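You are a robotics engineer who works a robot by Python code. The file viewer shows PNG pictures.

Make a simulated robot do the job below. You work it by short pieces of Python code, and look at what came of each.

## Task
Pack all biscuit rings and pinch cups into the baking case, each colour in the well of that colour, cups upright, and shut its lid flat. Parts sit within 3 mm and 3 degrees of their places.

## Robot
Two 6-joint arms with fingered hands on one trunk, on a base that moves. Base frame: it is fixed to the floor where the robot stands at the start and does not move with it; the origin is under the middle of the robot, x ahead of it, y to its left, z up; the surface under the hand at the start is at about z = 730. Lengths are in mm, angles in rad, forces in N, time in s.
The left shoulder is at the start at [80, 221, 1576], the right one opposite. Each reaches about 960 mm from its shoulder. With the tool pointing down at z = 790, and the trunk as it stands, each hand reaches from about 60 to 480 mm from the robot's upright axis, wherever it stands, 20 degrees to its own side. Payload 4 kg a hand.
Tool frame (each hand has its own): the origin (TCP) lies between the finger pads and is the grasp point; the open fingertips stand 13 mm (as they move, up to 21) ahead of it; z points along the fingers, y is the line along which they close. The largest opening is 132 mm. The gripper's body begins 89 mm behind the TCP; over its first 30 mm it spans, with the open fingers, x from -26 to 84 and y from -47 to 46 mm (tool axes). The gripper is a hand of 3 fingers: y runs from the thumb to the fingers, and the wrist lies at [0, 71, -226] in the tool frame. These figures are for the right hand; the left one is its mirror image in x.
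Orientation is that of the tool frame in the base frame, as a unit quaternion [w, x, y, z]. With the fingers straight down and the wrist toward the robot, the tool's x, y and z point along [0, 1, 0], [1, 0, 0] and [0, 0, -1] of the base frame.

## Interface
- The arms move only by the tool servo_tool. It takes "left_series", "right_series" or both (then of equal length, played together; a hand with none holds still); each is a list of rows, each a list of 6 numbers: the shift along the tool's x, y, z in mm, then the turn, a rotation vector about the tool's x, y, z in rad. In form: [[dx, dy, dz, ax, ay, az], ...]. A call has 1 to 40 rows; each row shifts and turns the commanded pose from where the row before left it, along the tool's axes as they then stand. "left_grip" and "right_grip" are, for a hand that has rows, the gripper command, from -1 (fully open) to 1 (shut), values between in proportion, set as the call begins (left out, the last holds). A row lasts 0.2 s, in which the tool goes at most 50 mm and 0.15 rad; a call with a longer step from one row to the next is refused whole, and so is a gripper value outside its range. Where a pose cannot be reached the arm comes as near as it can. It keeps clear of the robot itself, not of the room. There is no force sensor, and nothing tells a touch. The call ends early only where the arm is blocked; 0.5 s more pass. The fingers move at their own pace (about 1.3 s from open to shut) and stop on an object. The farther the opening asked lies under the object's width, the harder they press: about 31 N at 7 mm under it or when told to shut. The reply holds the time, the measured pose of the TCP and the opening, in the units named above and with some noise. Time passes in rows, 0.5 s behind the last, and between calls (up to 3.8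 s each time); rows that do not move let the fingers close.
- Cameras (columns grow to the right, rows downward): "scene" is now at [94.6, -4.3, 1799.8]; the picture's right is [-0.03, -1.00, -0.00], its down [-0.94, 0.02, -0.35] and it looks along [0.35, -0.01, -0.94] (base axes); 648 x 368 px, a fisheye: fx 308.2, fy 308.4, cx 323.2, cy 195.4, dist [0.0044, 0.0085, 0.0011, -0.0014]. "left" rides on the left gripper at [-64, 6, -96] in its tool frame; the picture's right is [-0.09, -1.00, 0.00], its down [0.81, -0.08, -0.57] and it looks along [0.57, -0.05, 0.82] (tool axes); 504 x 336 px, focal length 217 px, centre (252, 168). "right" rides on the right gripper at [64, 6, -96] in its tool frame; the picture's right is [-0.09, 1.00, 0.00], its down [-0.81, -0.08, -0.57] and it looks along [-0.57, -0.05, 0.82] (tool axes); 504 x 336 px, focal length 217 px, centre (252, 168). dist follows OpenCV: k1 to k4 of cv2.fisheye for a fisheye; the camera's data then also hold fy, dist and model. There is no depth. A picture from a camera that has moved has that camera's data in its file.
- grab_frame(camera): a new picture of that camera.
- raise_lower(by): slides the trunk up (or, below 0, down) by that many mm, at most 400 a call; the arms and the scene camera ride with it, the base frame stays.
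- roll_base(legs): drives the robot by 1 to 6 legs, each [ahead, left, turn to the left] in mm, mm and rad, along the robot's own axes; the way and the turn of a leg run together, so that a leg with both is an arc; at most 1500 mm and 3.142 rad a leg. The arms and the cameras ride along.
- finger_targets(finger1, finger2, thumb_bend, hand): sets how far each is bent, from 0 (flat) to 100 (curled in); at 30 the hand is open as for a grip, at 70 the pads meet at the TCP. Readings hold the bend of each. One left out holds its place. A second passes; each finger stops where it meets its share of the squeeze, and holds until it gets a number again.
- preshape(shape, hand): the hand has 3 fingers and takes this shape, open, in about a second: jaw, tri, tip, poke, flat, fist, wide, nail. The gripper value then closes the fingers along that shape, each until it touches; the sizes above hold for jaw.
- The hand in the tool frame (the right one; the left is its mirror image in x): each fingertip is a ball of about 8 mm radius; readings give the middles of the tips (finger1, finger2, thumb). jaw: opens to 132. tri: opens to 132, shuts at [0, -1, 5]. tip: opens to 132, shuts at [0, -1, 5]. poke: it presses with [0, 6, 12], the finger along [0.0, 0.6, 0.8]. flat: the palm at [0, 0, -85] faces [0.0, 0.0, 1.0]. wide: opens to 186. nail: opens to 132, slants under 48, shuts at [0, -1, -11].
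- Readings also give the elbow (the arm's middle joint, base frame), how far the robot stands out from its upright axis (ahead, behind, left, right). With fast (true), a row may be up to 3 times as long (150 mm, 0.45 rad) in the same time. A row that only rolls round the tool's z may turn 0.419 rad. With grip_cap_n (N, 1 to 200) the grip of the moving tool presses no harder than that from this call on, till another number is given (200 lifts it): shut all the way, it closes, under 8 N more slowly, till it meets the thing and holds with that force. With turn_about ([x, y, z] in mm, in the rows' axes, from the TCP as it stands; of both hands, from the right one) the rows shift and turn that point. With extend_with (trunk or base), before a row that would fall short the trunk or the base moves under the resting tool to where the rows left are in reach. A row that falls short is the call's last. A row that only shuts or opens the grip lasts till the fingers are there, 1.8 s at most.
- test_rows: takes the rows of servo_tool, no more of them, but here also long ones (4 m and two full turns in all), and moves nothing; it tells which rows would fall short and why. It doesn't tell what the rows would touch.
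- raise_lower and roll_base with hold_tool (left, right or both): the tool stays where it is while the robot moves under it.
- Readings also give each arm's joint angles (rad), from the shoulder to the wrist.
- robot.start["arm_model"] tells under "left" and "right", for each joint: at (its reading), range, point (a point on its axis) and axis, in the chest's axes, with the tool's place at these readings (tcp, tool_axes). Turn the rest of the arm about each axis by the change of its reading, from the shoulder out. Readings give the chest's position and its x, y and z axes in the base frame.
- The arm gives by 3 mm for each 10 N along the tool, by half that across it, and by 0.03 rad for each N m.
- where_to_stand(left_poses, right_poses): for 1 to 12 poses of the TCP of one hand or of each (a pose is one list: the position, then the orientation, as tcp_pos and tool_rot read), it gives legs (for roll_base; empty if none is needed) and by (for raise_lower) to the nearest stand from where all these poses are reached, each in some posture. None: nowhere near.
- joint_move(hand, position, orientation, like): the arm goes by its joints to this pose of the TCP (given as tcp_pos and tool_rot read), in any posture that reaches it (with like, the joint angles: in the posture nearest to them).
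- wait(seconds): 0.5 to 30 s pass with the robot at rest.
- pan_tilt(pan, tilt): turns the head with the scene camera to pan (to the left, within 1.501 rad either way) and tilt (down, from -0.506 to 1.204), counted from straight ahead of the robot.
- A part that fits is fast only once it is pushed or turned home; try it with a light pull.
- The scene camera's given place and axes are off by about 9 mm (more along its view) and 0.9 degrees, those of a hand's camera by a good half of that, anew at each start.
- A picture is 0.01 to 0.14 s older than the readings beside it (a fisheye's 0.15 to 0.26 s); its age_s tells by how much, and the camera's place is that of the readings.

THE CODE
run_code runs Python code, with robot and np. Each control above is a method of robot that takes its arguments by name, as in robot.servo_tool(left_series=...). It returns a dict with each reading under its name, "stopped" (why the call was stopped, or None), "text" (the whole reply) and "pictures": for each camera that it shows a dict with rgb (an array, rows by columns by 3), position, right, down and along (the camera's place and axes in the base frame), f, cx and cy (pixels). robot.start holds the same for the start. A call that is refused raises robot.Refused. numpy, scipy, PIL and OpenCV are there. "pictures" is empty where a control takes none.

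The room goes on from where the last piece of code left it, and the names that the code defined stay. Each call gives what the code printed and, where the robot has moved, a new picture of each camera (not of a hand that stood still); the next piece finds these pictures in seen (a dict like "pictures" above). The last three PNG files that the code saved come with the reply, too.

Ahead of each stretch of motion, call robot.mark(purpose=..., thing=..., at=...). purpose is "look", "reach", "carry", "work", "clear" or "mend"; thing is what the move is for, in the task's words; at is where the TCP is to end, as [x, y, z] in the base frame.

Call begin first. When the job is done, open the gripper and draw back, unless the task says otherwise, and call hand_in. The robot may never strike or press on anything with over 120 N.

Request:
begin()

```text
The code runs in /workdir/runs/start0.
clock: 0.0
left_tcp_pos: [559.7, -52.9, 986.4]
left_tool_rot: [-0.002, 0.707, 0.707, 0.0]
left_opening: 131.8
left_shape: jaw
left_bend: [30.0, 30.0, 30.0]
left_fingertips: [[-11.7, 74.1, 5.0], [11.9, 74.1, 4.6], [0.0, -76.1, 3.2]]
left_joint angles: [-0.461, 0.768, 0.0, 0.564, 0.312, -1.957, 0.483]
left_elbow: [338.7, 93.5, 1333.7]
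right_tcp_pos: [429.1, -527.1, 941.9]
right_tool_rot: [-0.001, 0.707, 0.707, -0.001]
right_opening: 131.9
right_shape: jaw
right_bend: [30.0, 30.0, 30.0]
right_fingertips: [[11.6, 74.1, 5.0], [-12.3, 73.7, 4.8], [-0.2, -75.2, 4.1]]
right_joint angles: [0.63, 0.401, 0.0, 1.059, -0.433, -2.014, -0.705]
right_elbow: [227.5, -327.7, 1245.3]
trunk travel left (down, up): [-828.0, 12.0]
robot x, y, heading: [0.7, -0.2, 0.002]
stands out: [696.0, 290.0, 314.0, 583.0]
chest position: [5.3, -1.7, 1575.5]
chest axes: [[1.0, 0.0, -0.0029], [0.0, 1.0, 0.0015], [0.0029, -0.0015, 1.0]]
head pan, tilt: [-0.026, 1.213]
at 0 s; pictures: scene, right, left
```

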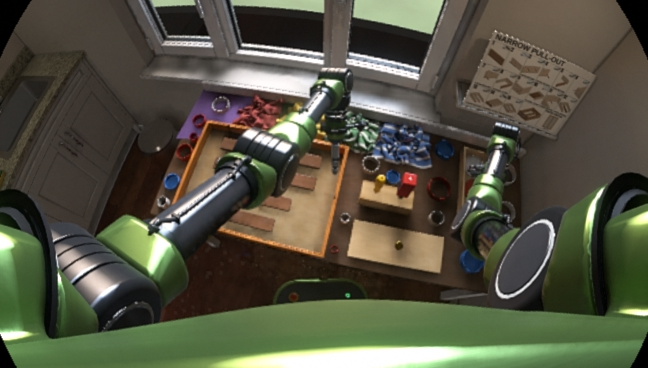

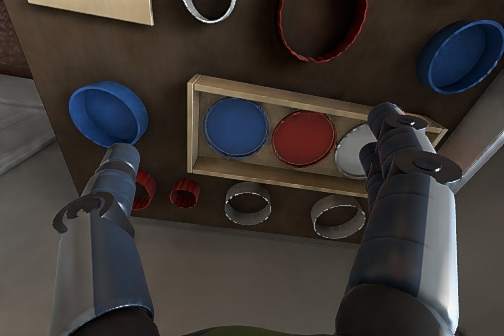

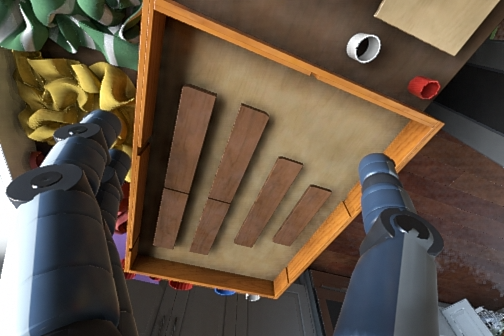

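```python
import numpy as np, cv2
from PIL import Image
print(robot.start.keys())
P=robot.start['pictures']
for k,v in P.items():
    print(k,{a:(b if a!='rgb' else b.shape) for a,b in v.items()})
def up(img,s=3,box=None,name='a.png'):
    if box: img=img[box[1]:box[3],box[0]:box[2]]
    Image.fromarray(cv2.resize(img,None,fx=s,fy=s,interpolation=cv2.INTER_CUBIC)).save(name)
up(P['scene']['rgb'],5,(320,80,560,310),'s1.png')
up(P['scene']['rgb'],5,(130,70,370,280),'s2.png')
up(P['right']['rgb'],3,None,'r.png')
print(robot.start['arm_model'])
print(robot.start['text'])
```

```text
dict_keys(['stopped', 'text', 'clock', 'left_tcp_pos', 'left_tool_rot', 'left_opening', 'left_shape', 'left_bend', 'left_fingertips', 'left_joint angles', 'left_elbow', 'right_tcp_pos', 'right_tool_rot', 'right_opening', 'right_shape', 'right_bend', 'right_fingertips', 'right_joint angles', 'right_elbow', 'trunk travel left (down, up)', 'robot x, y, heading', 'stands out', 'chest position', 'chest axes', 'head pan, tilt', 'pictures', 'arm_model'])
scene {'position': array([  94.6,   -4.3, 1799.8]), 'right': array([-0.0258, -0.9997, -0.0015]), 'down': array([-0.9374,  0.0247, -0.3473]), 'along': array([ 0.3473, -0.0076, -0.9377]), 'f': 308.2, 'cx': 323.2, 'cy': 195.4, 'fy': 308.4, 'dist': array([ 0.0044,  0.0085,  0.0011, -0.0014]), 'model': 'fisheye', 'age_s': 0.17, 'rgb': (368, 648, 3)}
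right {'position': array([ 436. , -462.2, 1036.3]), 'right': array([ 0.9957, -0.0925, -0.0013]), 'down': array([-0.0749, -0.8154,  0.574 ]), 'along': array([-0.0542, -0.5715, -0.8188]), 'f': 216.7, 'cx': 252.0, 'cy': 168.0, 'age_s': 0.016, 'rgb': (336, 504, 3)}
left {'position': array([ 566.2, -114.8, 1082.6]), 'right': array([-9.957e-01, -9.270e-02,  5.000e-04]), 'down': array([-0.0755,  0.814 ,  0.5759]), 'along': array([-0.0538,  0.5734, -0.8175]), 'f': 216.7, 'cx': 252.0, 'cy': 168.0, 'age_s': 0.039, 'rgb': (336, 504, 3)}
{'left': {'at': [-0.46007, 0.76707, 0.0, 0.56339, 0.31241, -1.95564, 0.48381], 'range': [[-1.8675, 1.8675], [-1.15192, 2.16421], [0.0, 0.0], [0.03491, 2.56563], [-2.86234, 2.86234], [-2.00713, 2.00713], [-3.00197, 3.00197]], 'point': [[75.1, 223.4, 103.6], [75.4, 223.3, 0.0], [145.6, 188.5, -80.7], [333.8, 95.2, -242.7], [421.1, 51.9, -305.3], [623.7, -48.5, -359.9], [578.9, -48.6, -413.7]], 'axis': [[-0.0029, 0.0015, 1.0], [-0.444, -0.896, 0.0001], [0.0, 0.0, 0.0], [-0.444, -0.896, 0.0001], [-0.8709, 0.4316, 0.2349], [-0.3578, -0.8847, 0.2989], [0.6392, 0.0013, 0.7691]], 'slides': [False, False, False, False, False, False, False], 'tcp': [554.0, -48.9, -585.8], 'tool_axes': [[0.0001, 1.0, -0.0018], [1.0, -0.0001, 0.0047], [0.0047, -0.0018, -1.0]]}, 'right': {'at': [0.63041, 0.40073, 0.0, 1.05889, -0.43267, -2.01463, -0.70599], 'range': [[-1.8675, 1.8675], [-1.15192, 2.16421], [0.0, 0.0], [0.03491, 2.56563], [-2.86234, 2.86234], [-2.00713, 2.00713], [-3.00197, 3.00197]], 'point': [[75.1, -218.2, 104.3], [75.4, -218.4, 0.7], [111.1, -244.4, -102.7], [222.7, -325.7, -329.2], [307.3, -387.4, -378.7], [494.1, -523.7, -403.7], [449.4, -523.9, -457.6]], 'axis': [[0.0029, -0.0015, -1.0], [-0.5895, -0.8078, -0.0005], [0.0, 0.0, 0.0], [-0.5895, -0.8078, -0.0005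], [0.8031, -0.586, -0.1077], [-0.4988, -0.7601, 0.4164], [-0.6391, -0.002, -0.7691]], 'slides': [False, False, False, False, False, False, False], 'tcp': [424.5, -524.3, -629.7], 'tool_axes': [[-0.0002, 1.0, -0.0024], [1.0, 0.0002, 0.0048], [0.0048, -0.0024, -1.0]]}}
clock: 0.0
left_tcp_pos: [559.7, -52.9, 986.4]
left_tool_rot: [-0.002, 0.707, 0.707, 0.0]
left_opening: 131.8
left_shape: jaw
left_bend: [30.0, 30.0, 30.0]
left_fingertips: [[-11.7, 74.1, 5.0], [11.9, 74.1, 4.6], [0.0, -76.1, 3.2]]
left_joint angles: [-0.461, 0.768, 0.0, 0.564, 0.312, -1.957, 0.483]
left_elbow: [338.7, 93.5, 1333.7]
right_tcp_pos: [429.1, -527.1, 941.9]
right_tool_rot: [-0.001, 0.707, 0.707, -0.001]
right_opening: 131.9
right_shape: jaw
right_bend: [30.0, 30.0, 30.0]
right_fingertips: [[11.6, 74.1, 5.0], [-12.3, 73.7, 4.8], [-0.2, -75.2, 4.1]]
right_joint angles: [0.63, 0.401, 0.0, 1.059, -0.433, -2.014, -0.705]
right_elbow: [227.5, -327.7, 1245.3]
trunk travel left (down, up): [-828.0, 12.0]
robot x, y, heading: [0.7, -0.2, 0.002]
stands out: [696.0, 290.0, 314.0, 583.0]
chest position: [5.3, -1.7, 1575.5]
chest axes: [[1.0, 0.0, -0.0029], [0.0, 1.0, 0.0015], [0.0029, -0.0015, 1.0]]
head pan, tilt: [-0.026, 1.213]
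at 0 s; pictures: s1.png, s2.png, r.png
```

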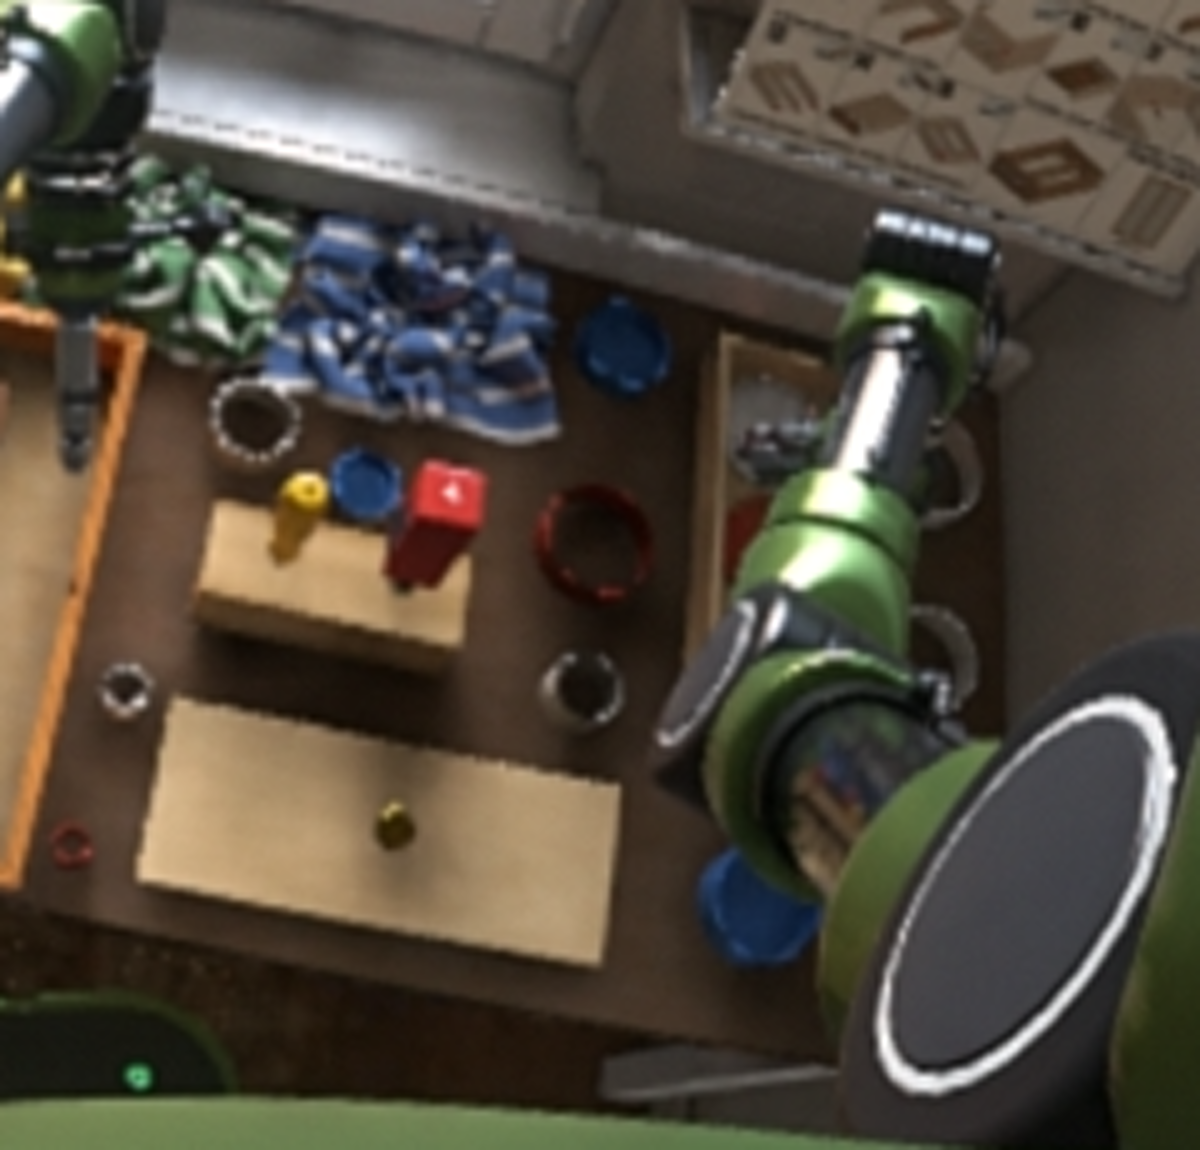

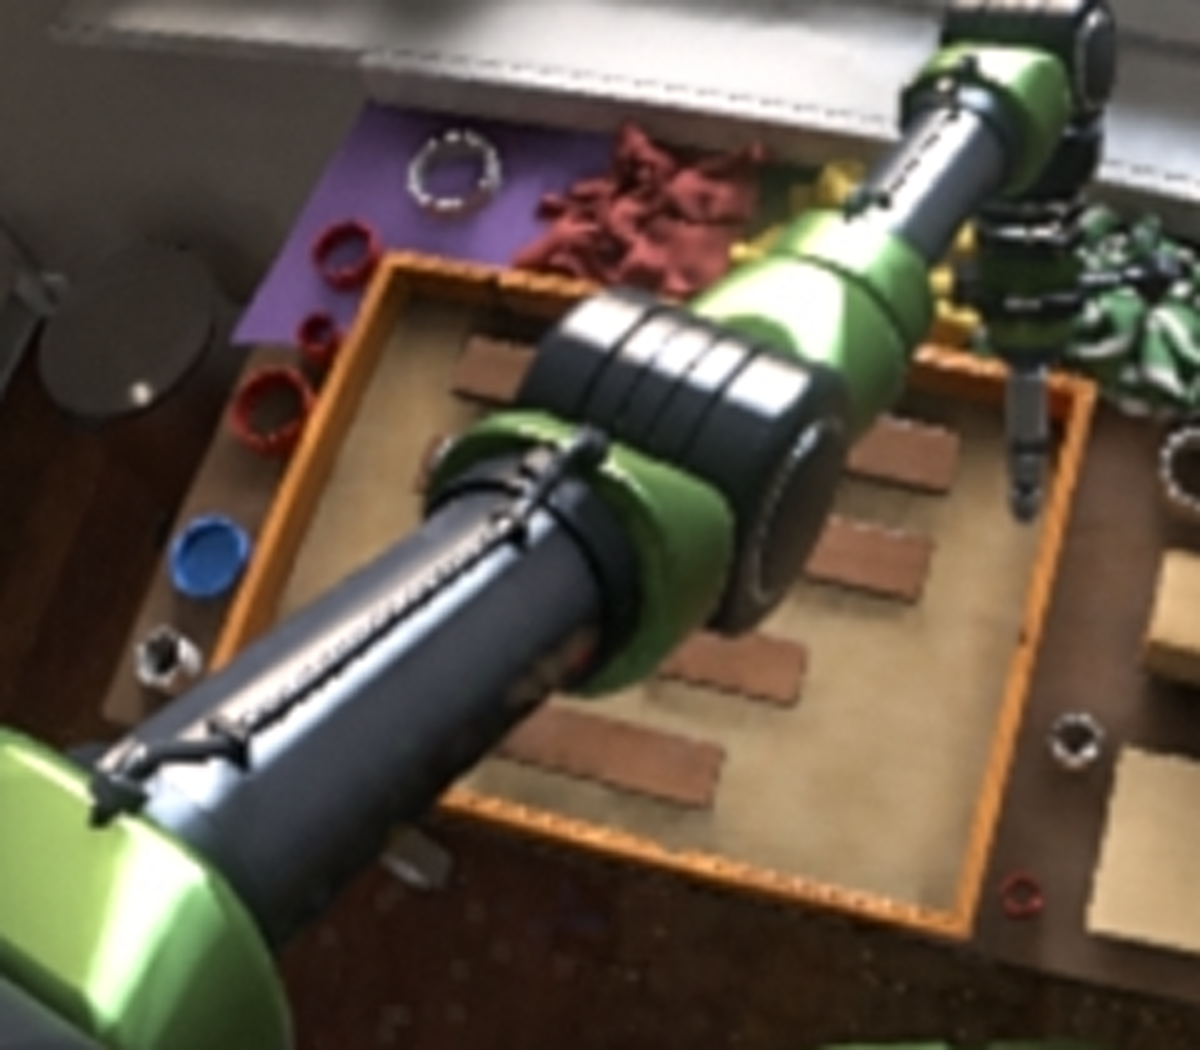

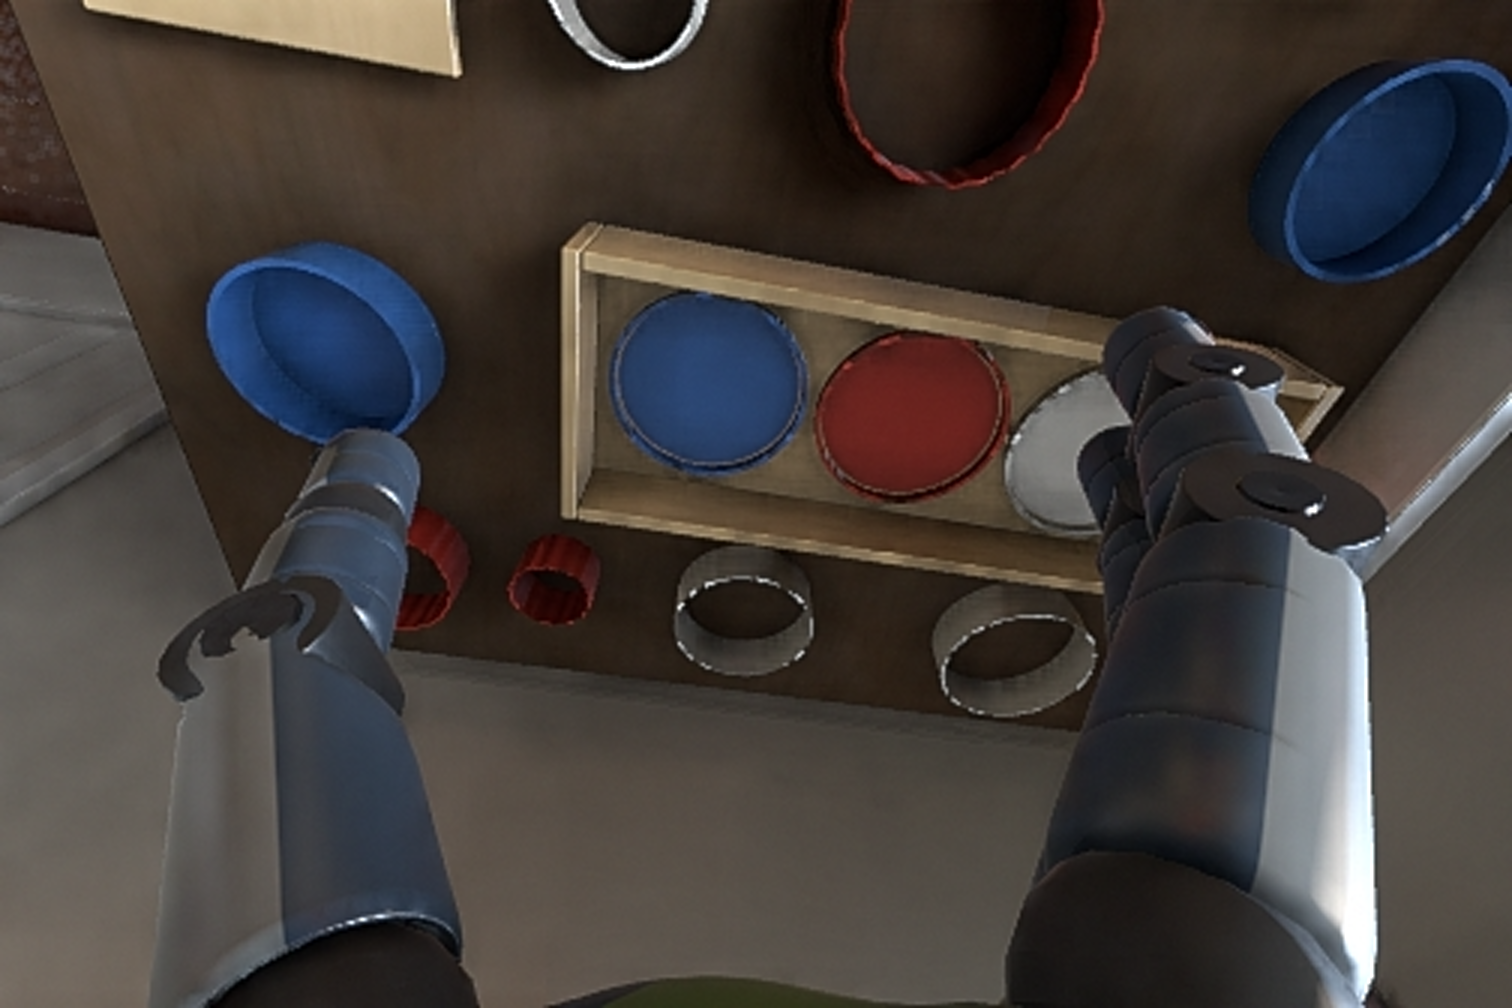

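```python
import numpy as np, cv2
from scipy.spatial.transform import Rotation as Rot
def proj(c,X):
    X=np.asarray(X,float); d=X-c['position']
    x=d@c['right']; y=d@c['down']; z=d@c['along']
    if c.get('model')=='fisheye':
        r=np.hypot(x,y); th=np.arctan2(r,z); k=c['dist']
        td=th*(1+k[0]*th**2+k[1]*th**4+k[2]*th**6+k[3]*th**8)
        s=td/np.maximum(r,1e-9)
        return np.stack([c['cx']+c['f']*x*s,c['cy']+c['fy']*y*s],-1)
    return np.stack([c['cx']+c['f']*x/z,c['cy']+c['f']*y/z],-1)
def ray(c,u,v):
    if c.get('model')=='fisheye':
        a=(u-c['cx'])/c['f']; b=(v-c['cy'])/c['fy']; td=np.hypot(a,b); th=td; k=c['dist']
        for _ in range(10): th=td/(1+k[0]*th**2+k[1]*th**4+k[2]*th**6+k[3]*th**8)
        d=np.sin(th)*(a*c['right']+b*c['down'])/max(td,1e-9)+np.cos(th)*c['along']
    else:
        d=(u-c['cx'])/c['f']*c['right']+(v-c['cy'])/c['f']*c['down']+c['along']
    return d/np.linalg.norm(d)
def hit(c,u,v,z):
    d=ray(c,u,v); return c['position']+d*(z-c['position'][2])/d[2]
def avg(cam,n=8):
    fs=[robot.grab_frame(camera=cam)['pictures'][cam] for _ in range(n)]
    c=dict(fs[-1]); c['rgb']=np.mean([f['rgb'].astype(float) for f in fs],0).round().astype(np.uint8)
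    for k in ('position','right','down','along'): c[k]=np.mean([f[k] for f in fs],0)
    return c
def ortho(c,z,xr,yr,s=1.5,name='o.png',grid=50,gain=1.0):
    xs=np.arange(xr[1],xr[0],-1/s); ys=np.arange(yr[1],yr[0],-1/s)
    X=np.stack(list(np.meshgrid(xs,ys,indexing='ij'))+[np.full((len(xs),len(ys)),z)],-1)
    uv=proj(c,X).astype(np.float32)
    im=cv2.remap(c['rgb'],uv[...,0],uv[...,1],cv2.INTER_CUBIC)
    if gain!=1: im=(255*(im/255.)**(1/gain)).astype(np.uint8)
    im=np.ascontiguousarray(im)
    if grid:
        for x in range(int(np.ceil(xr[0]/grid))*grid,int(xr[1]),grid):
            r=int((xr[1]-x)*s); cv2.line(im,(0,r),(12,r),(255,255,0),1); cv2.putText(im,str(x),(14,r+4),0,0.4,(255,255,0),1)
            for y in range(int(np.ceil(yr[0]/grid))*grid,int(yr[1]),grid):
                cv2.circle(im,(int((yr[1]-y)*s),r),1,(0,255,255),-1)
        for y in range(int(np.ceil(yr[0]/grid))*grid,int(yr[1]),grid):
            q=int((yr[1]-y)*s); cv2.line(im,(q,0),(q,12),(255,255,0),1); cv2.putText(im,str(y),(q-14,24),0,0.4,(255,255,0),1)
    if name: Image.fromarray(im).save(name)
    return im
S0=avg('scene'); R0=avg('right'); L0=avg('left')
ortho(S0,740,(150,900),(-800,0),1.6,'o1.png',gain=1.3)
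ortho(S0,740,(200,950),(-100,750),1.6,'o2.png',gain=1.3)
ortho(R0,740,(200,800),(-850,-350),2.2,'o3.png',gain=1.3)
print(S0['position'],S0['along'])
```

```text
[  94.6   -4.3 1799.8] [ 0.3473 -0.0076 -0.9377]
at 0 s; pictures: o1.png, o2.png, o3.png
```

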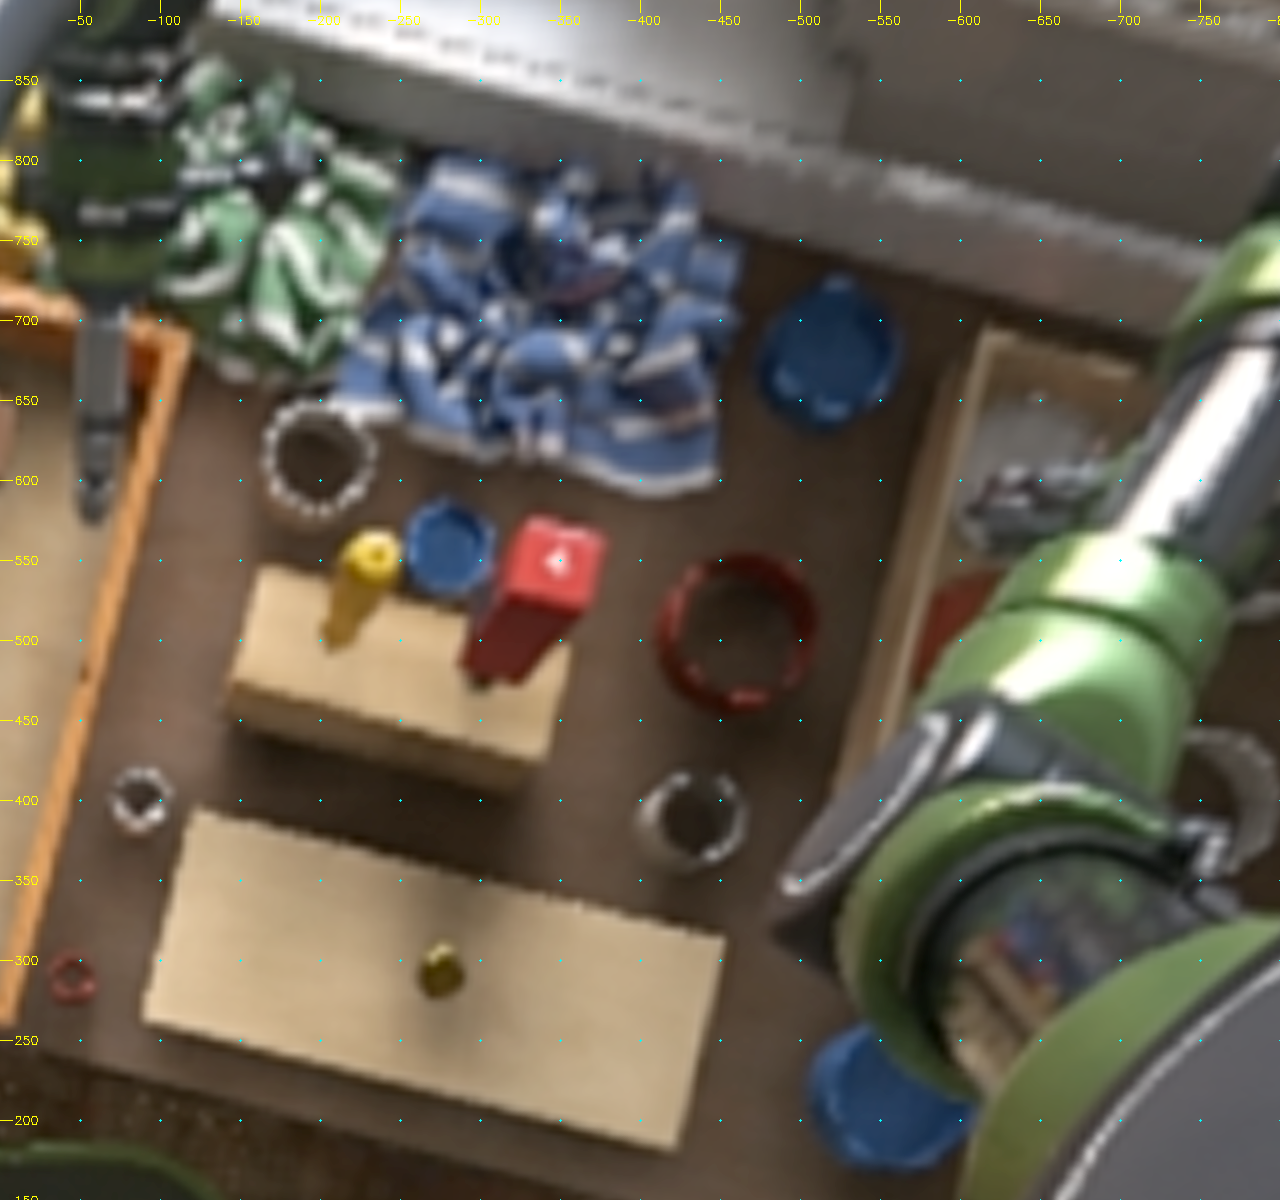

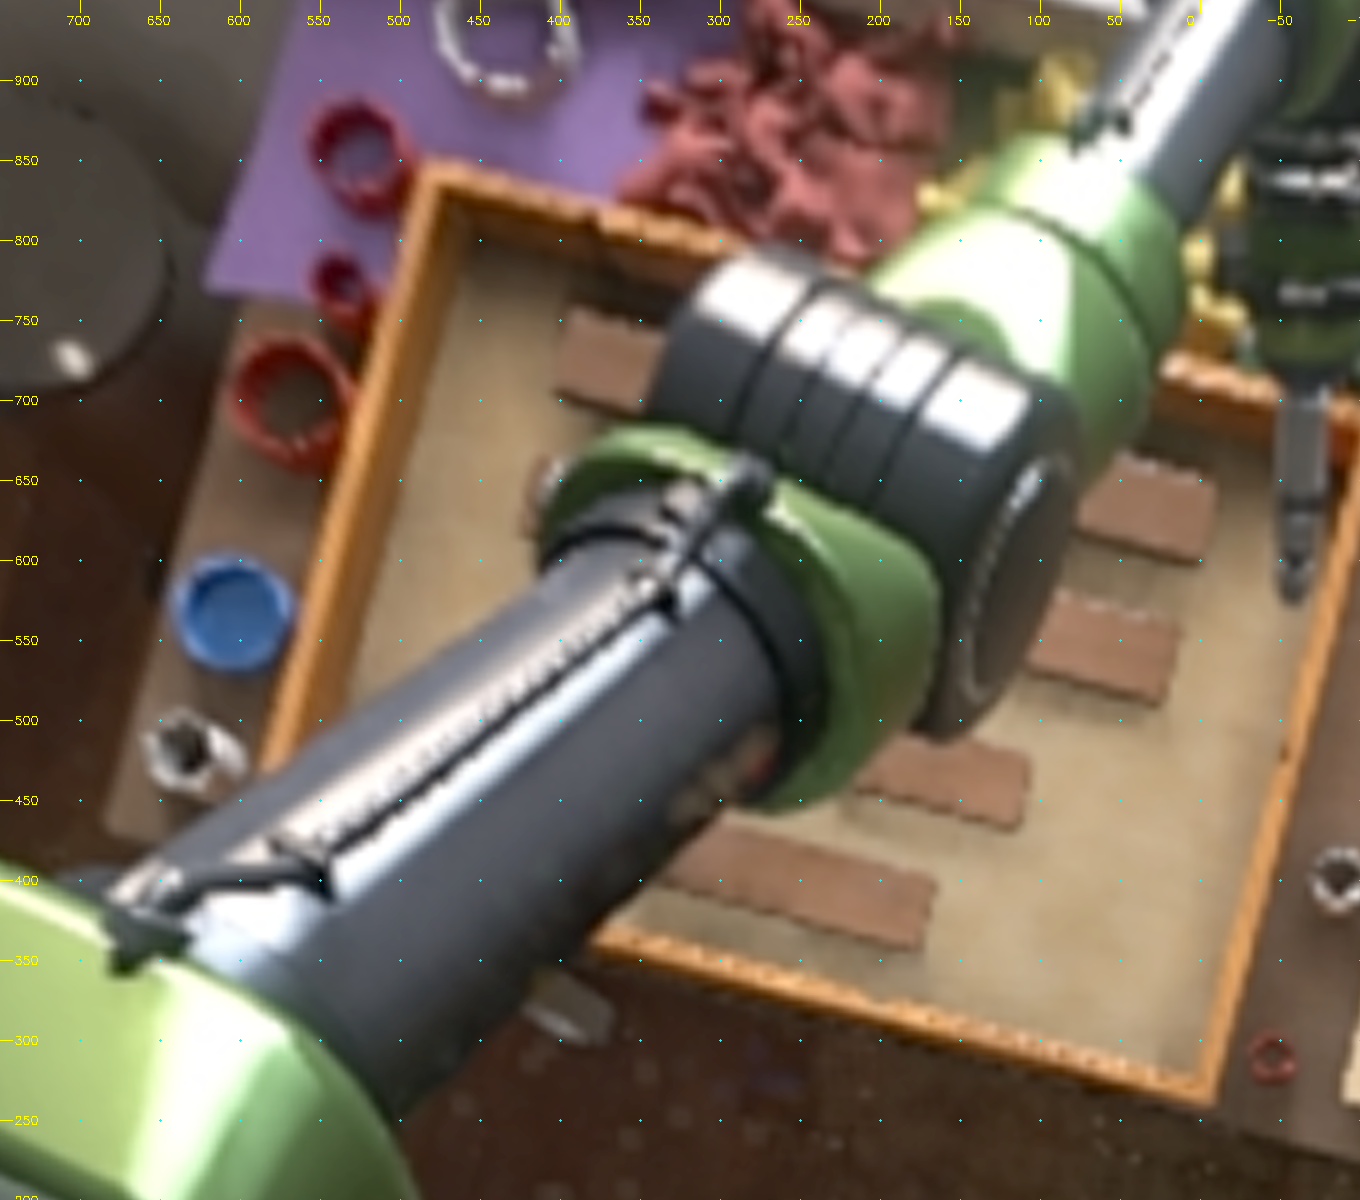

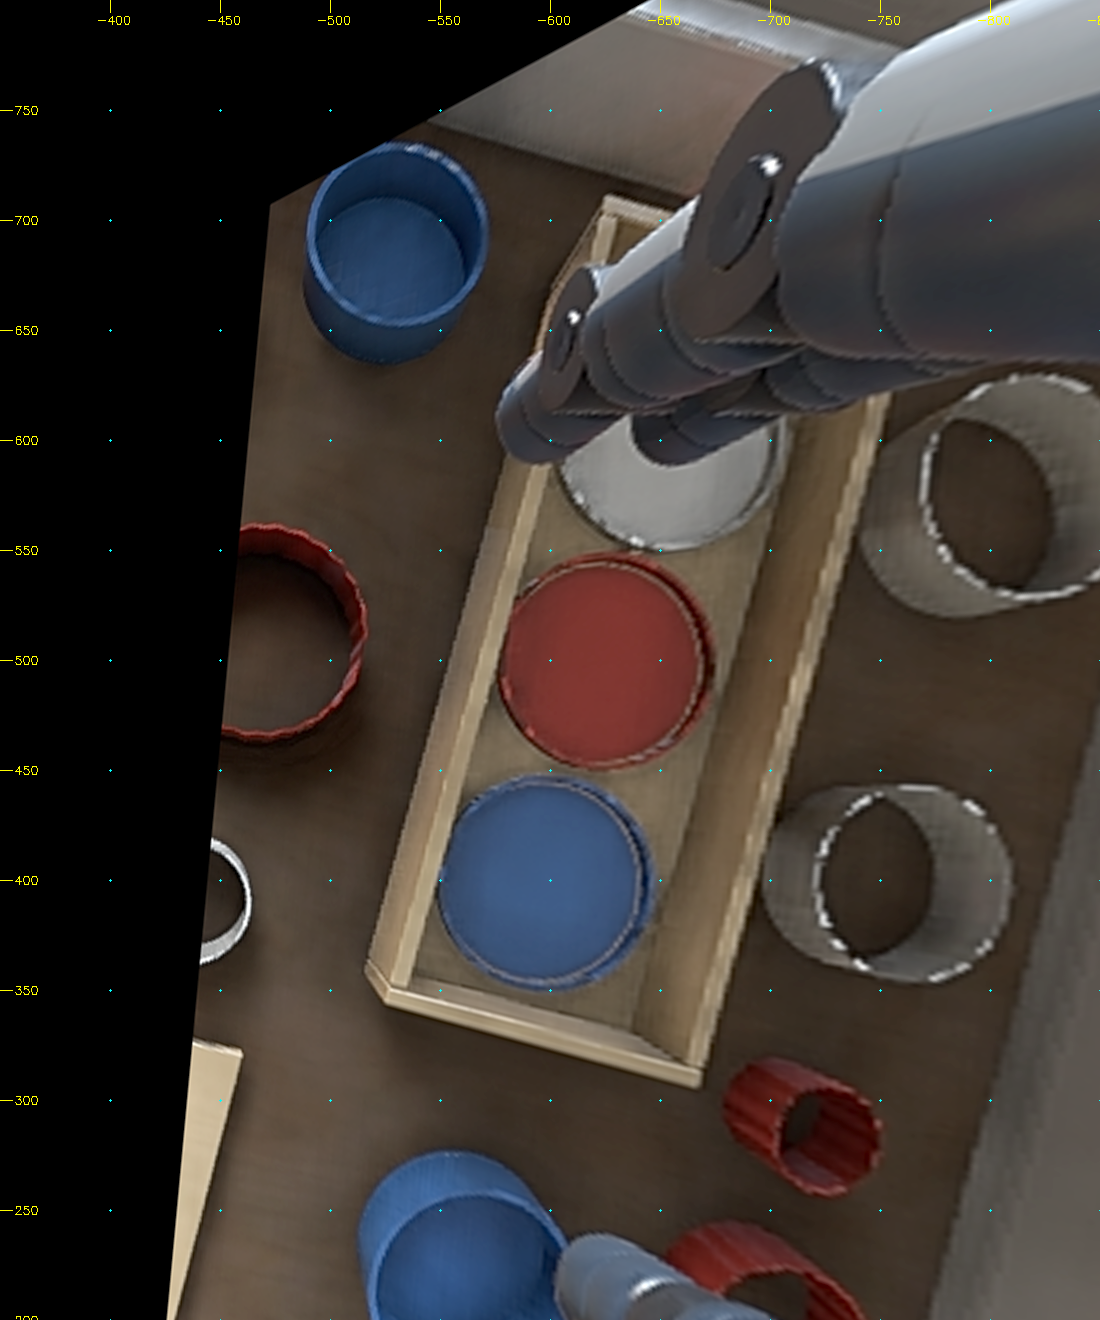

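```python
from scipy.optimize import least_squares
def crop(c,box,s=6,name=None,gain=1.3,pts=None,grid=10):
    im=c['rgb'][box[1]:box[3],box[0]:box[2]]
    im=cv2.resize(im,None,fx=s,fy=s,interpolation=cv2.INTER_CUBIC)
    im=np.ascontiguousarray((255*(im/255.)**(1/gain)).astype(np.uint8))
    if grid:
        for u in range(-(-box[0]//grid)*grid,box[2],grid):
            q=int((u-box[0]+.5)*s); cv2.line(im,(q,0),(q,6),(255,255,0),1)
            if u%(2*grid)==0: cv2.putText(im,str(u),(q-12,18),0,0.4,(255,255,0),1)
        for v in range(-(-box[1]//grid)*grid,box[3],grid):
            q=int((v-box[1]+.5)*s); cv2.line(im,(0,q),(6,q),(255,255,0),1)
            if v%(2*grid)==0: cv2.putText(im,str(v),(8,q+4),0,0.4,(255,255,0),1)
    if pts is not None:
        for P_,col in pts:
            for p in np.atleast_2d(P_):
                if np.all(np.isfinite(p)) and abs(p[0])<5000 and abs(p[1])<5000:
                    cv2.circle(im,(int(round((p[0]-box[0]+.5)*s-.5)),int(round((p[1]-box[1]+.5)*s-.5))),1,col,-1)
    if name: Image.fromarray(im).save(name)
    return im
crop(R0,(170,60,340,240),8,'c1.png')
crop(R0,(330,0,504,250),6,'c2.png')
crop(R0,(50,60,210,230),8,'c3.png')
```

```text
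at 0 s; pictures: c1.png, c2.png, c3.png
```

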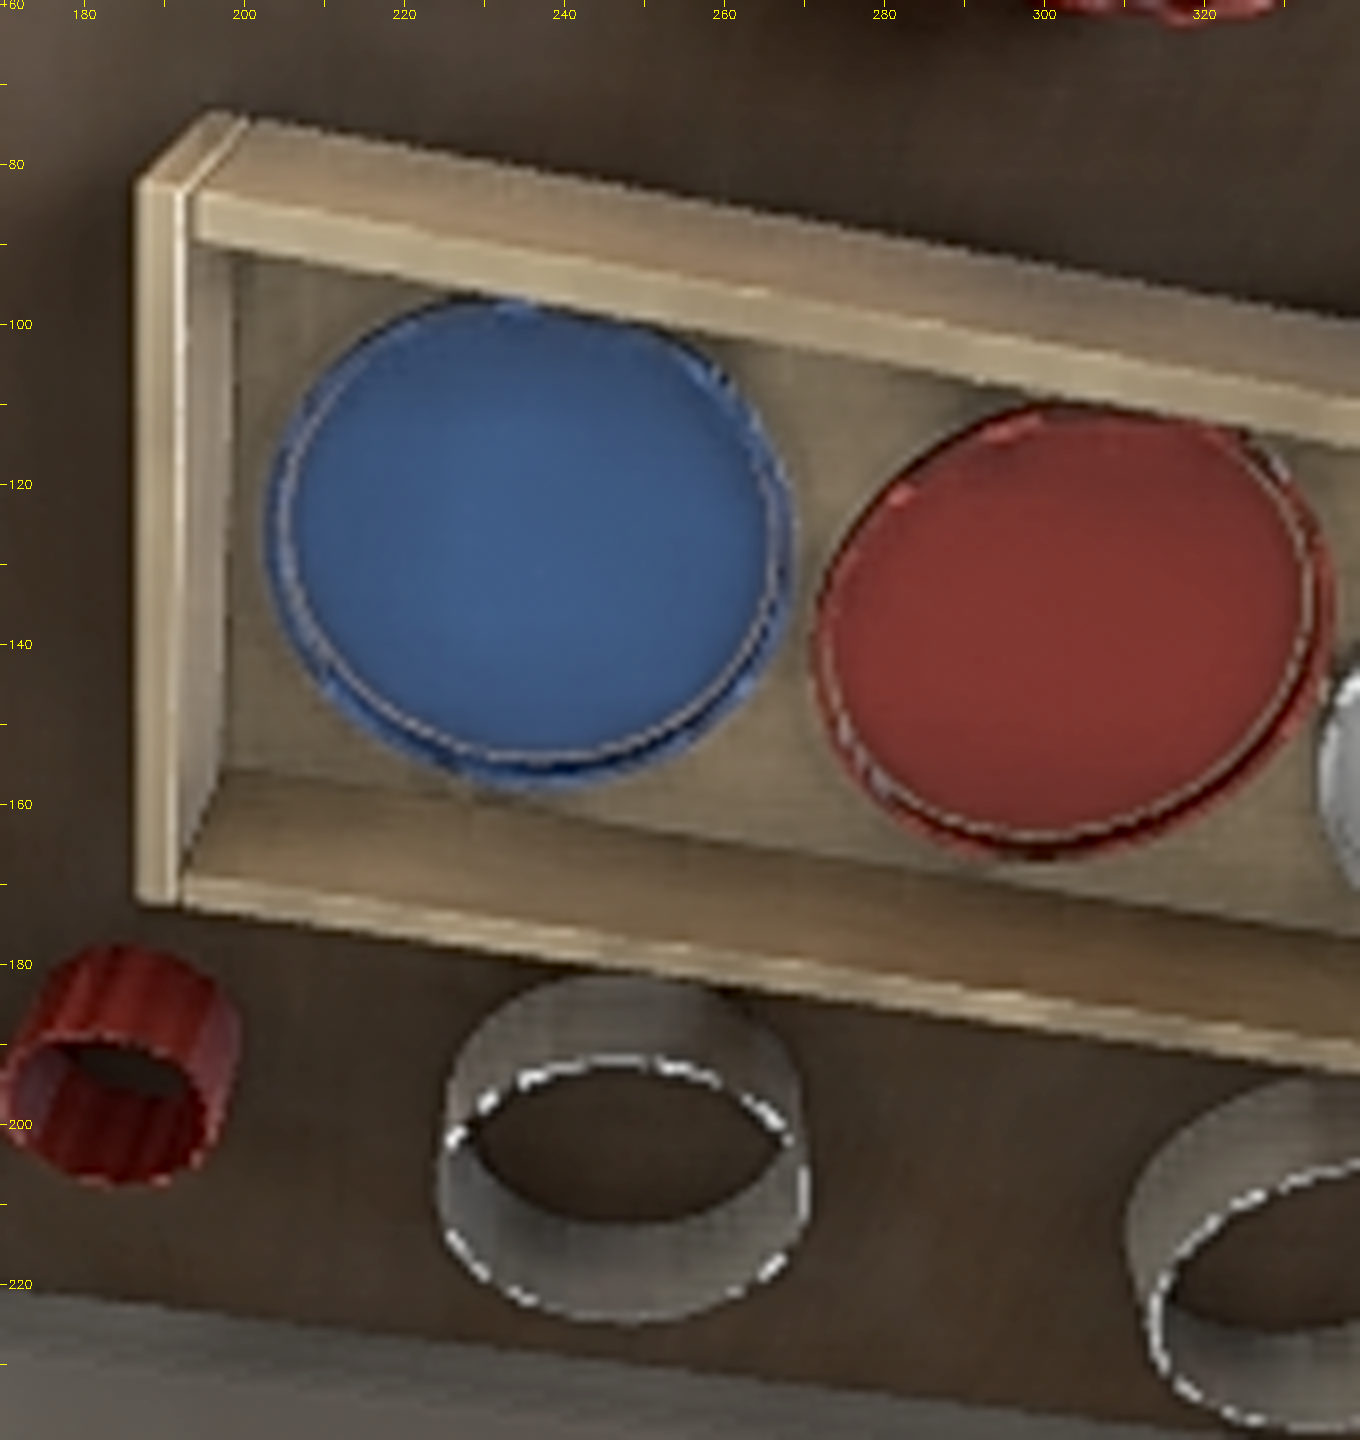

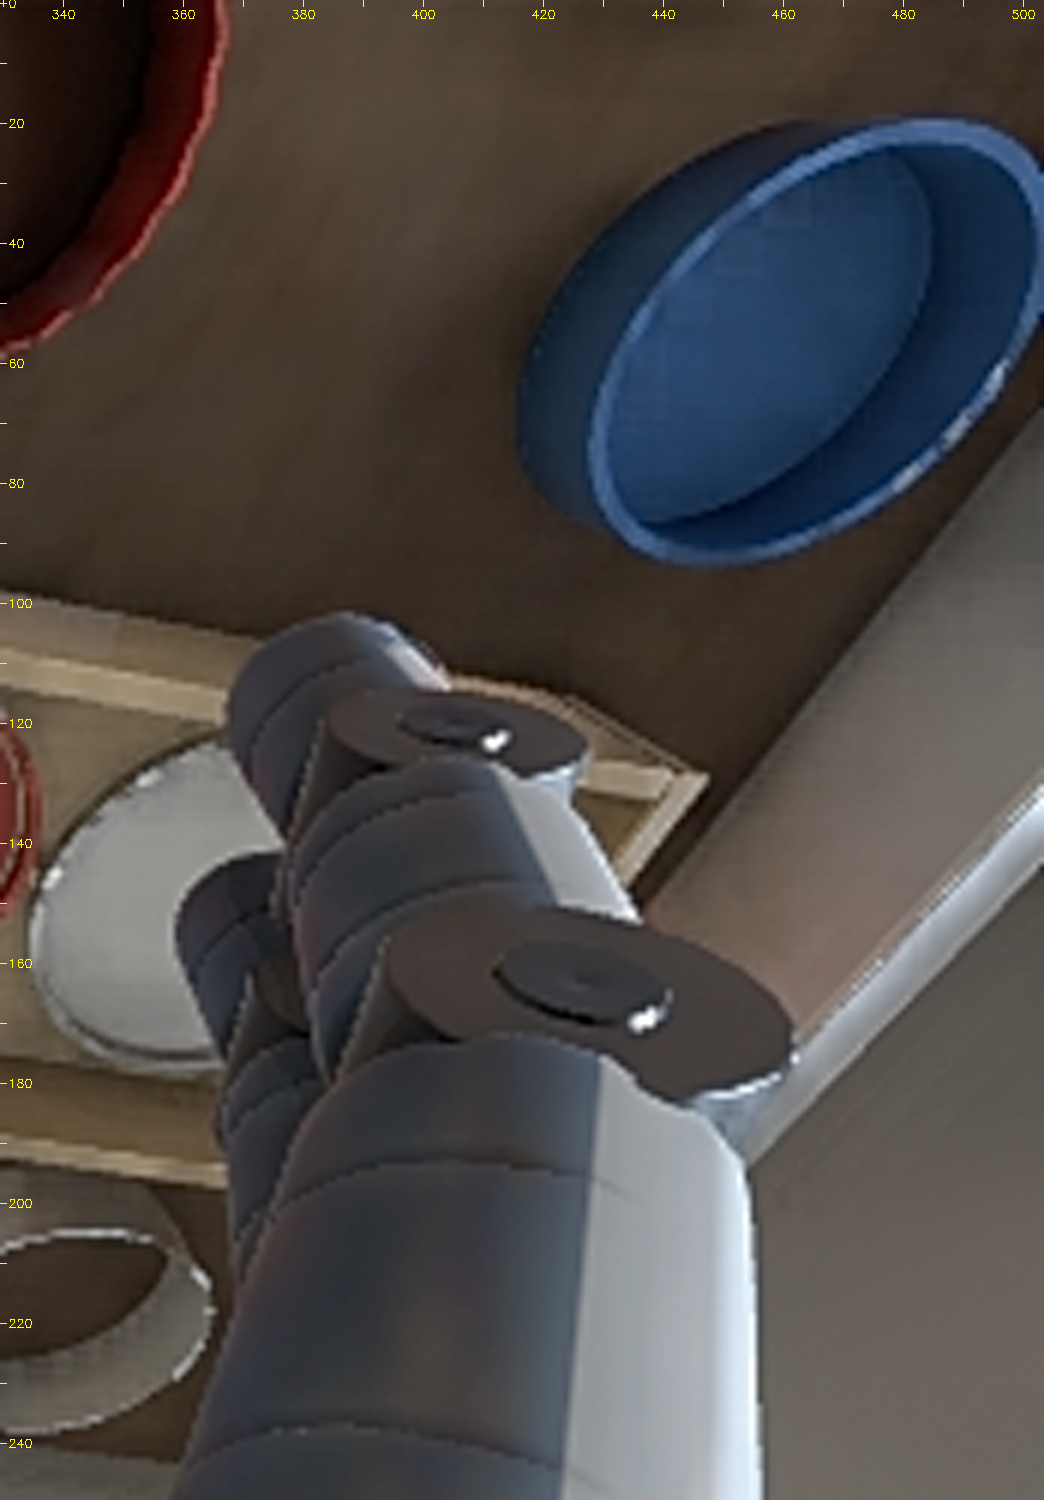

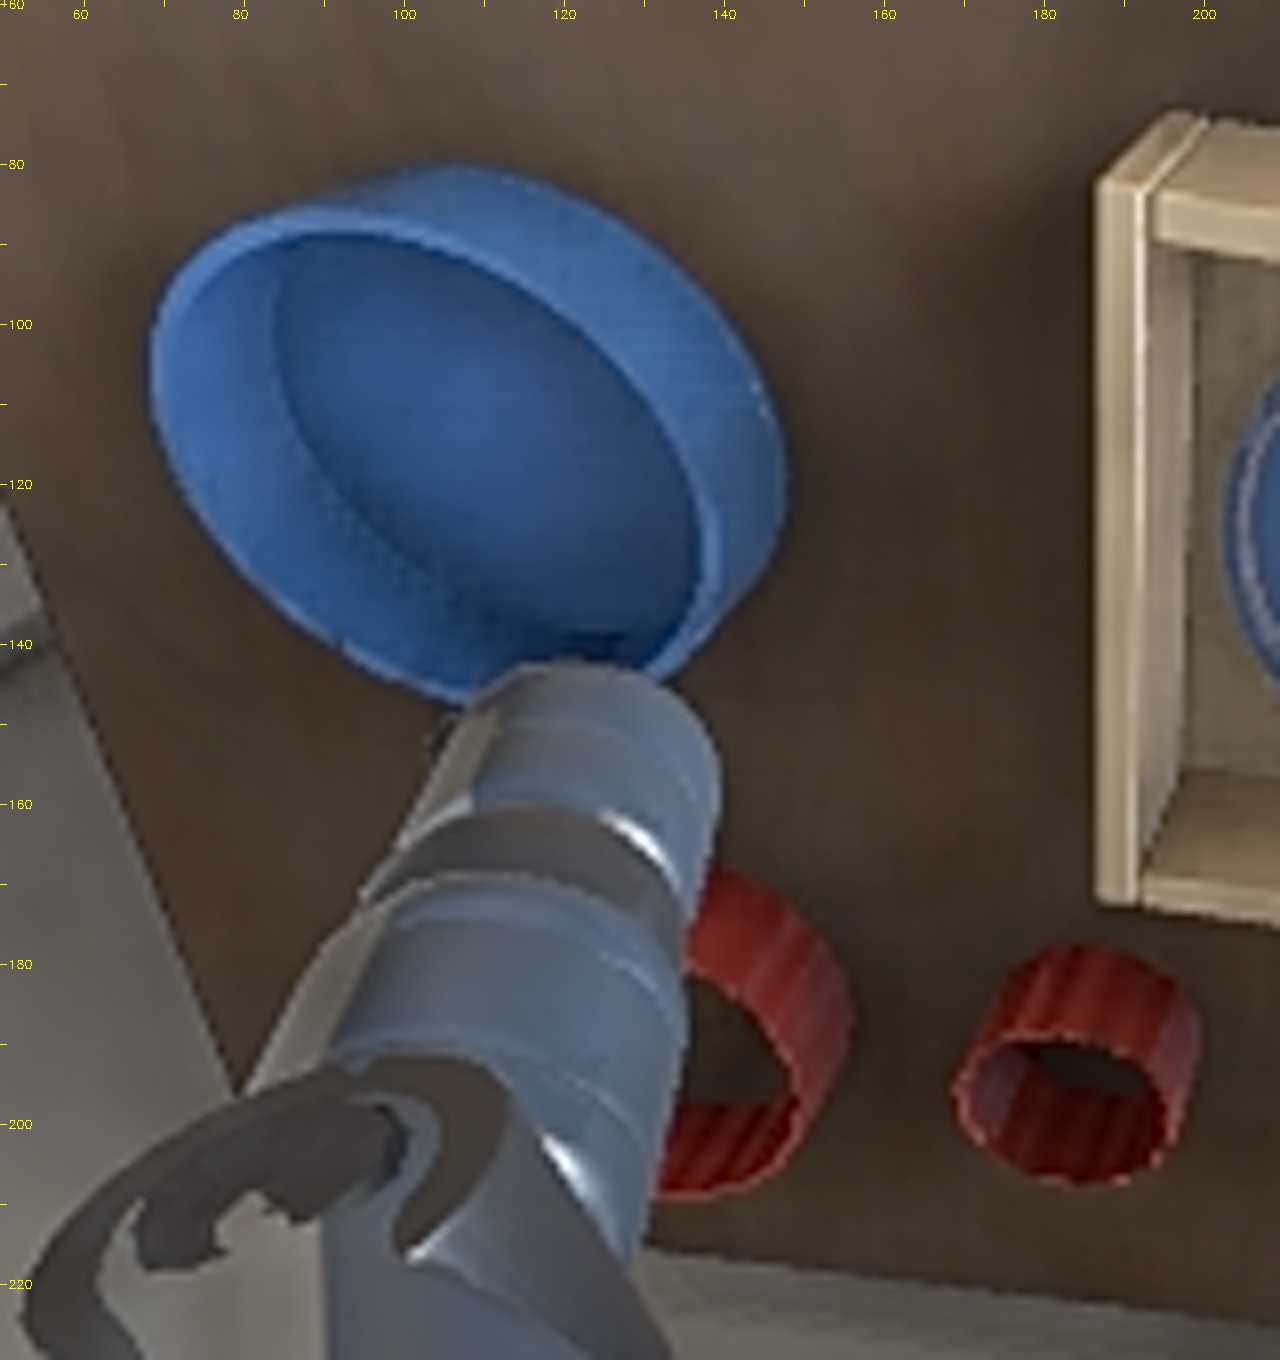

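```python
def px(box,s,pts): return np.array([[box[0]+x/s-.5,box[1]+y/s-.5] for x,y in pts])
def hits(c,uv,z): return np.array([hit(c,u,v,z) for u,v in uv])
def fitcyl(c,top,bot,zb=730,dr=0):
    def res(p):
        a=hits(c,top,zb+p[3]); b=hits(c,bot,zb)
        return np.r_[np.hypot(a[:,0]-p[0],a[:,1]-p[1])-p[2],np.hypot(b[:,0]-p[0],b[:,1]-p[1])-p[2]-dr]
    m=hits(c,top,zb+30).mean(0)
    r=least_squares(res,[m[0],m[1],30,30]); return np.round(r.x*[1,1,2,1],1),np.round(np.std(r.fun),2)
b1=(170,60);b2=(330,0);b3=(50,60)
print('S2',fitcyl(R0,px(b1,8,[(437,1180),(470,1115),(530,1075),(620,1055),(700,1070),(780,1120),(810,1200),(770,1275),(630,1324),(520,1300),(460,1250)]),px(b1,8,[(460,1070),(520,1003),(620,975),(730,1000),(790,1065)])))
print('R3',fitcyl(R0,px(b3,8,[(952,1095),(985,1048),(1070,1036),(1150,1060),(1183,1115),(1160,1165),(1090,1190),(1000,1165)]),px(b3,8,[(1000,985),(1040,955),(1090,945),(1150,962),(1190,1000)])))
print('B1',fitcyl(R0,px(b3,8,[(150,360),(180,270),(250,220),(330,206),(460,236),(590,315),(690,440),(722,560),(690,660),(400,680),(280,600),(185,480)]),px(b3,8,[(400,172),(470,164),(560,187),(680,265),(760,370),(790,480)])))
print('B2',fitcyl(R0,px(b2,6,[(588,450),(610,350),(680,250),(800,158),(930,116),(1020,150),(1010,390),(900,490),(700,567),(620,535)]),px(b2,6,[(516,400),(540,315),(600,230),(700,150),(535,490)])))
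for nm,z in (('case rim',775),):
    pts=np.r_[px(b1,8,[(137,182),(137,903),(192,240),(182,877),(1359,400),(1359,445),(1359,1043),(1359,1072)]),px(b2,6,[(711,777)])]
    print(np.round(hits(R0,pts,z),1))
pt=px(b1,8,[(137,182)])[0]; pb=px(b1,8,[(212,113)])[0]
for z in (760,765,770,775,780): print(z,hit(R0,*pt,z).round(1),hit(R0,*pb,730).round(1))
pt=px(b1,8,[(182,877)])[0]; pb=px(b1,8,[(222,768)])[0]
for z in (734,736,738,740): print(z,hit(R0,*pt,770).round(1),hit(R0,*pb,z).round(1))
# table edges
print(hits(R0,np.r_[px(b1,8,[(0,1292),(1200,1428)]),px(b3,8,[(0,500),(240,1090)]),px(b2,6,[(1040,410),(640,915)])],730).round(1))
```

```text
S2 (array([ 401.1, -746.9,   84.3,   27.8]), np.float64(0.39))
R3 (array([ 292.2, -710. ,   47.9,   28.3]), np.float64(0.73))
B1 (array([ 227.8, -558.1,   89.1,   29.5]), np.float64(0.5))
B2 (array([ 680.6, -527.1,   79.8,   25.1]), np.float64(0.72))
[[ 354.8 -517.4  775. ]
 [ 320.7 -643.6  775. ]
 [ 360.7 -526.1  775. ]
 [ 330.5 -638.5  775. ]
 [ 534.6 -566.4  775. ]
 [ 535.6 -573.8  775. ]
 [ 552.6 -699.4  775. ]
 [ 553.6 -707.2  775. ]
 [ 679.4 -606.1  775. ]]
760 [ 350.1 -520.6  760. ] [ 356.  -517.4  730. ]
765 [ 351.7 -519.5  765. ] [ 356.  -517.4  730. ]
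770 [ 353.2 -518.5  770. ] [ 356.  -517.4  730. ]
775 [ 354.8 -517.4  775. ] [ 356.  -517.4  730. ]
780 [ 356.3 -516.4  780. ] [ 356.  -517.4  730. ]
734 [ 328.5 -641.9  770. ] [ 329.  -640.1  734. ]
736 [ 328.5 -641.9  770. ] [ 329.7 -638.9  736. ]
738 [ 328.5 -641.9  770. ] [ 330.4 -637.7  738. ]
740 [ 328.5 -641.9  770. ] [ 331.1 -636.6  740. ]
[[ 232.  -794.6  730. ]
 [ 548.  -879.6  730. ]
 [ 120.1 -563.9  730. ]
 [  83.5 -710.1  730. ]
 [ 755.7 -547.3  730. ]
 [ 719.3 -671.7  730. ]]
at 0 s; pictures: none, as the robot has not moved
```

```python
objs0={'B1':(222,-550),'B2':(668,-512),'B3':(550,-276),'B4':(560,595),
'R1':(498,-456),'R4':(286,-45),'R5':(843,518),'R6':(762,530),'R7':(690,558),
'S3':(383,-428),'S4':(604,-195),'S5':(396,-87),'S6':(922,427),'S7':(475,625)}
def tile(c,x,y,z,half=60,s=3,label='',circ=None,gain=1.3):
    im=ortho(c,z,(x-half,x+half),(y-half,y+half),s,None,0,gain)
    im=np.ascontiguousarray(im[:int(2*half*s),:int(2*half*s)])
    n=int(half*s)
    for k in range(-half//10*10,half,10):
        cv2.line(im,(n+int(k*s),0),(n+int(k*s),5),(255,255,0),1); cv2.line(im,(0,n+int(k*s)),(5,n+int(k*s)),(255,255,0),1)
    if circ:
        for (cx,cy,r,col) in circ:
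            for a in np.linspace(0,2*np.pi,36,endpoint=False):
                cv2.circle(im,(int(round((y+half-(cy+r*np.sin(a)))*s)),int(round((x+half-(cx+r*np.cos(a)))*s))),1,col,-1)
    cv2.putText(im,label,(8,20),0,0.55,(0,255,0),1)
    return im
def sheet(ims,n,name):
    h=max(i.shape[0] for i in ims); w=max(i.shape[1] for i in ims)
    rows=-(-len(ims)//n); out=np.zeros((rows*h,n*w,3),np.uint8)
    for k,i in enumerate(ims): out[k//n*h:k//n*h+i.shape[0],k%n*w:k%n*w+i.shape[1]]=i
    Image.fromarray(out).save(name)
sheet([tile(S0,*p,758,label=k) for k,p in objs0.items()],4,'t.png')
crop(L0,(110,200,290,320),8,'c1.png')
crop(L0,(330,10,470,120),8,'c2.png')
```

```text
at 0 s; pictures: t.png, c1.png, c2.png
```

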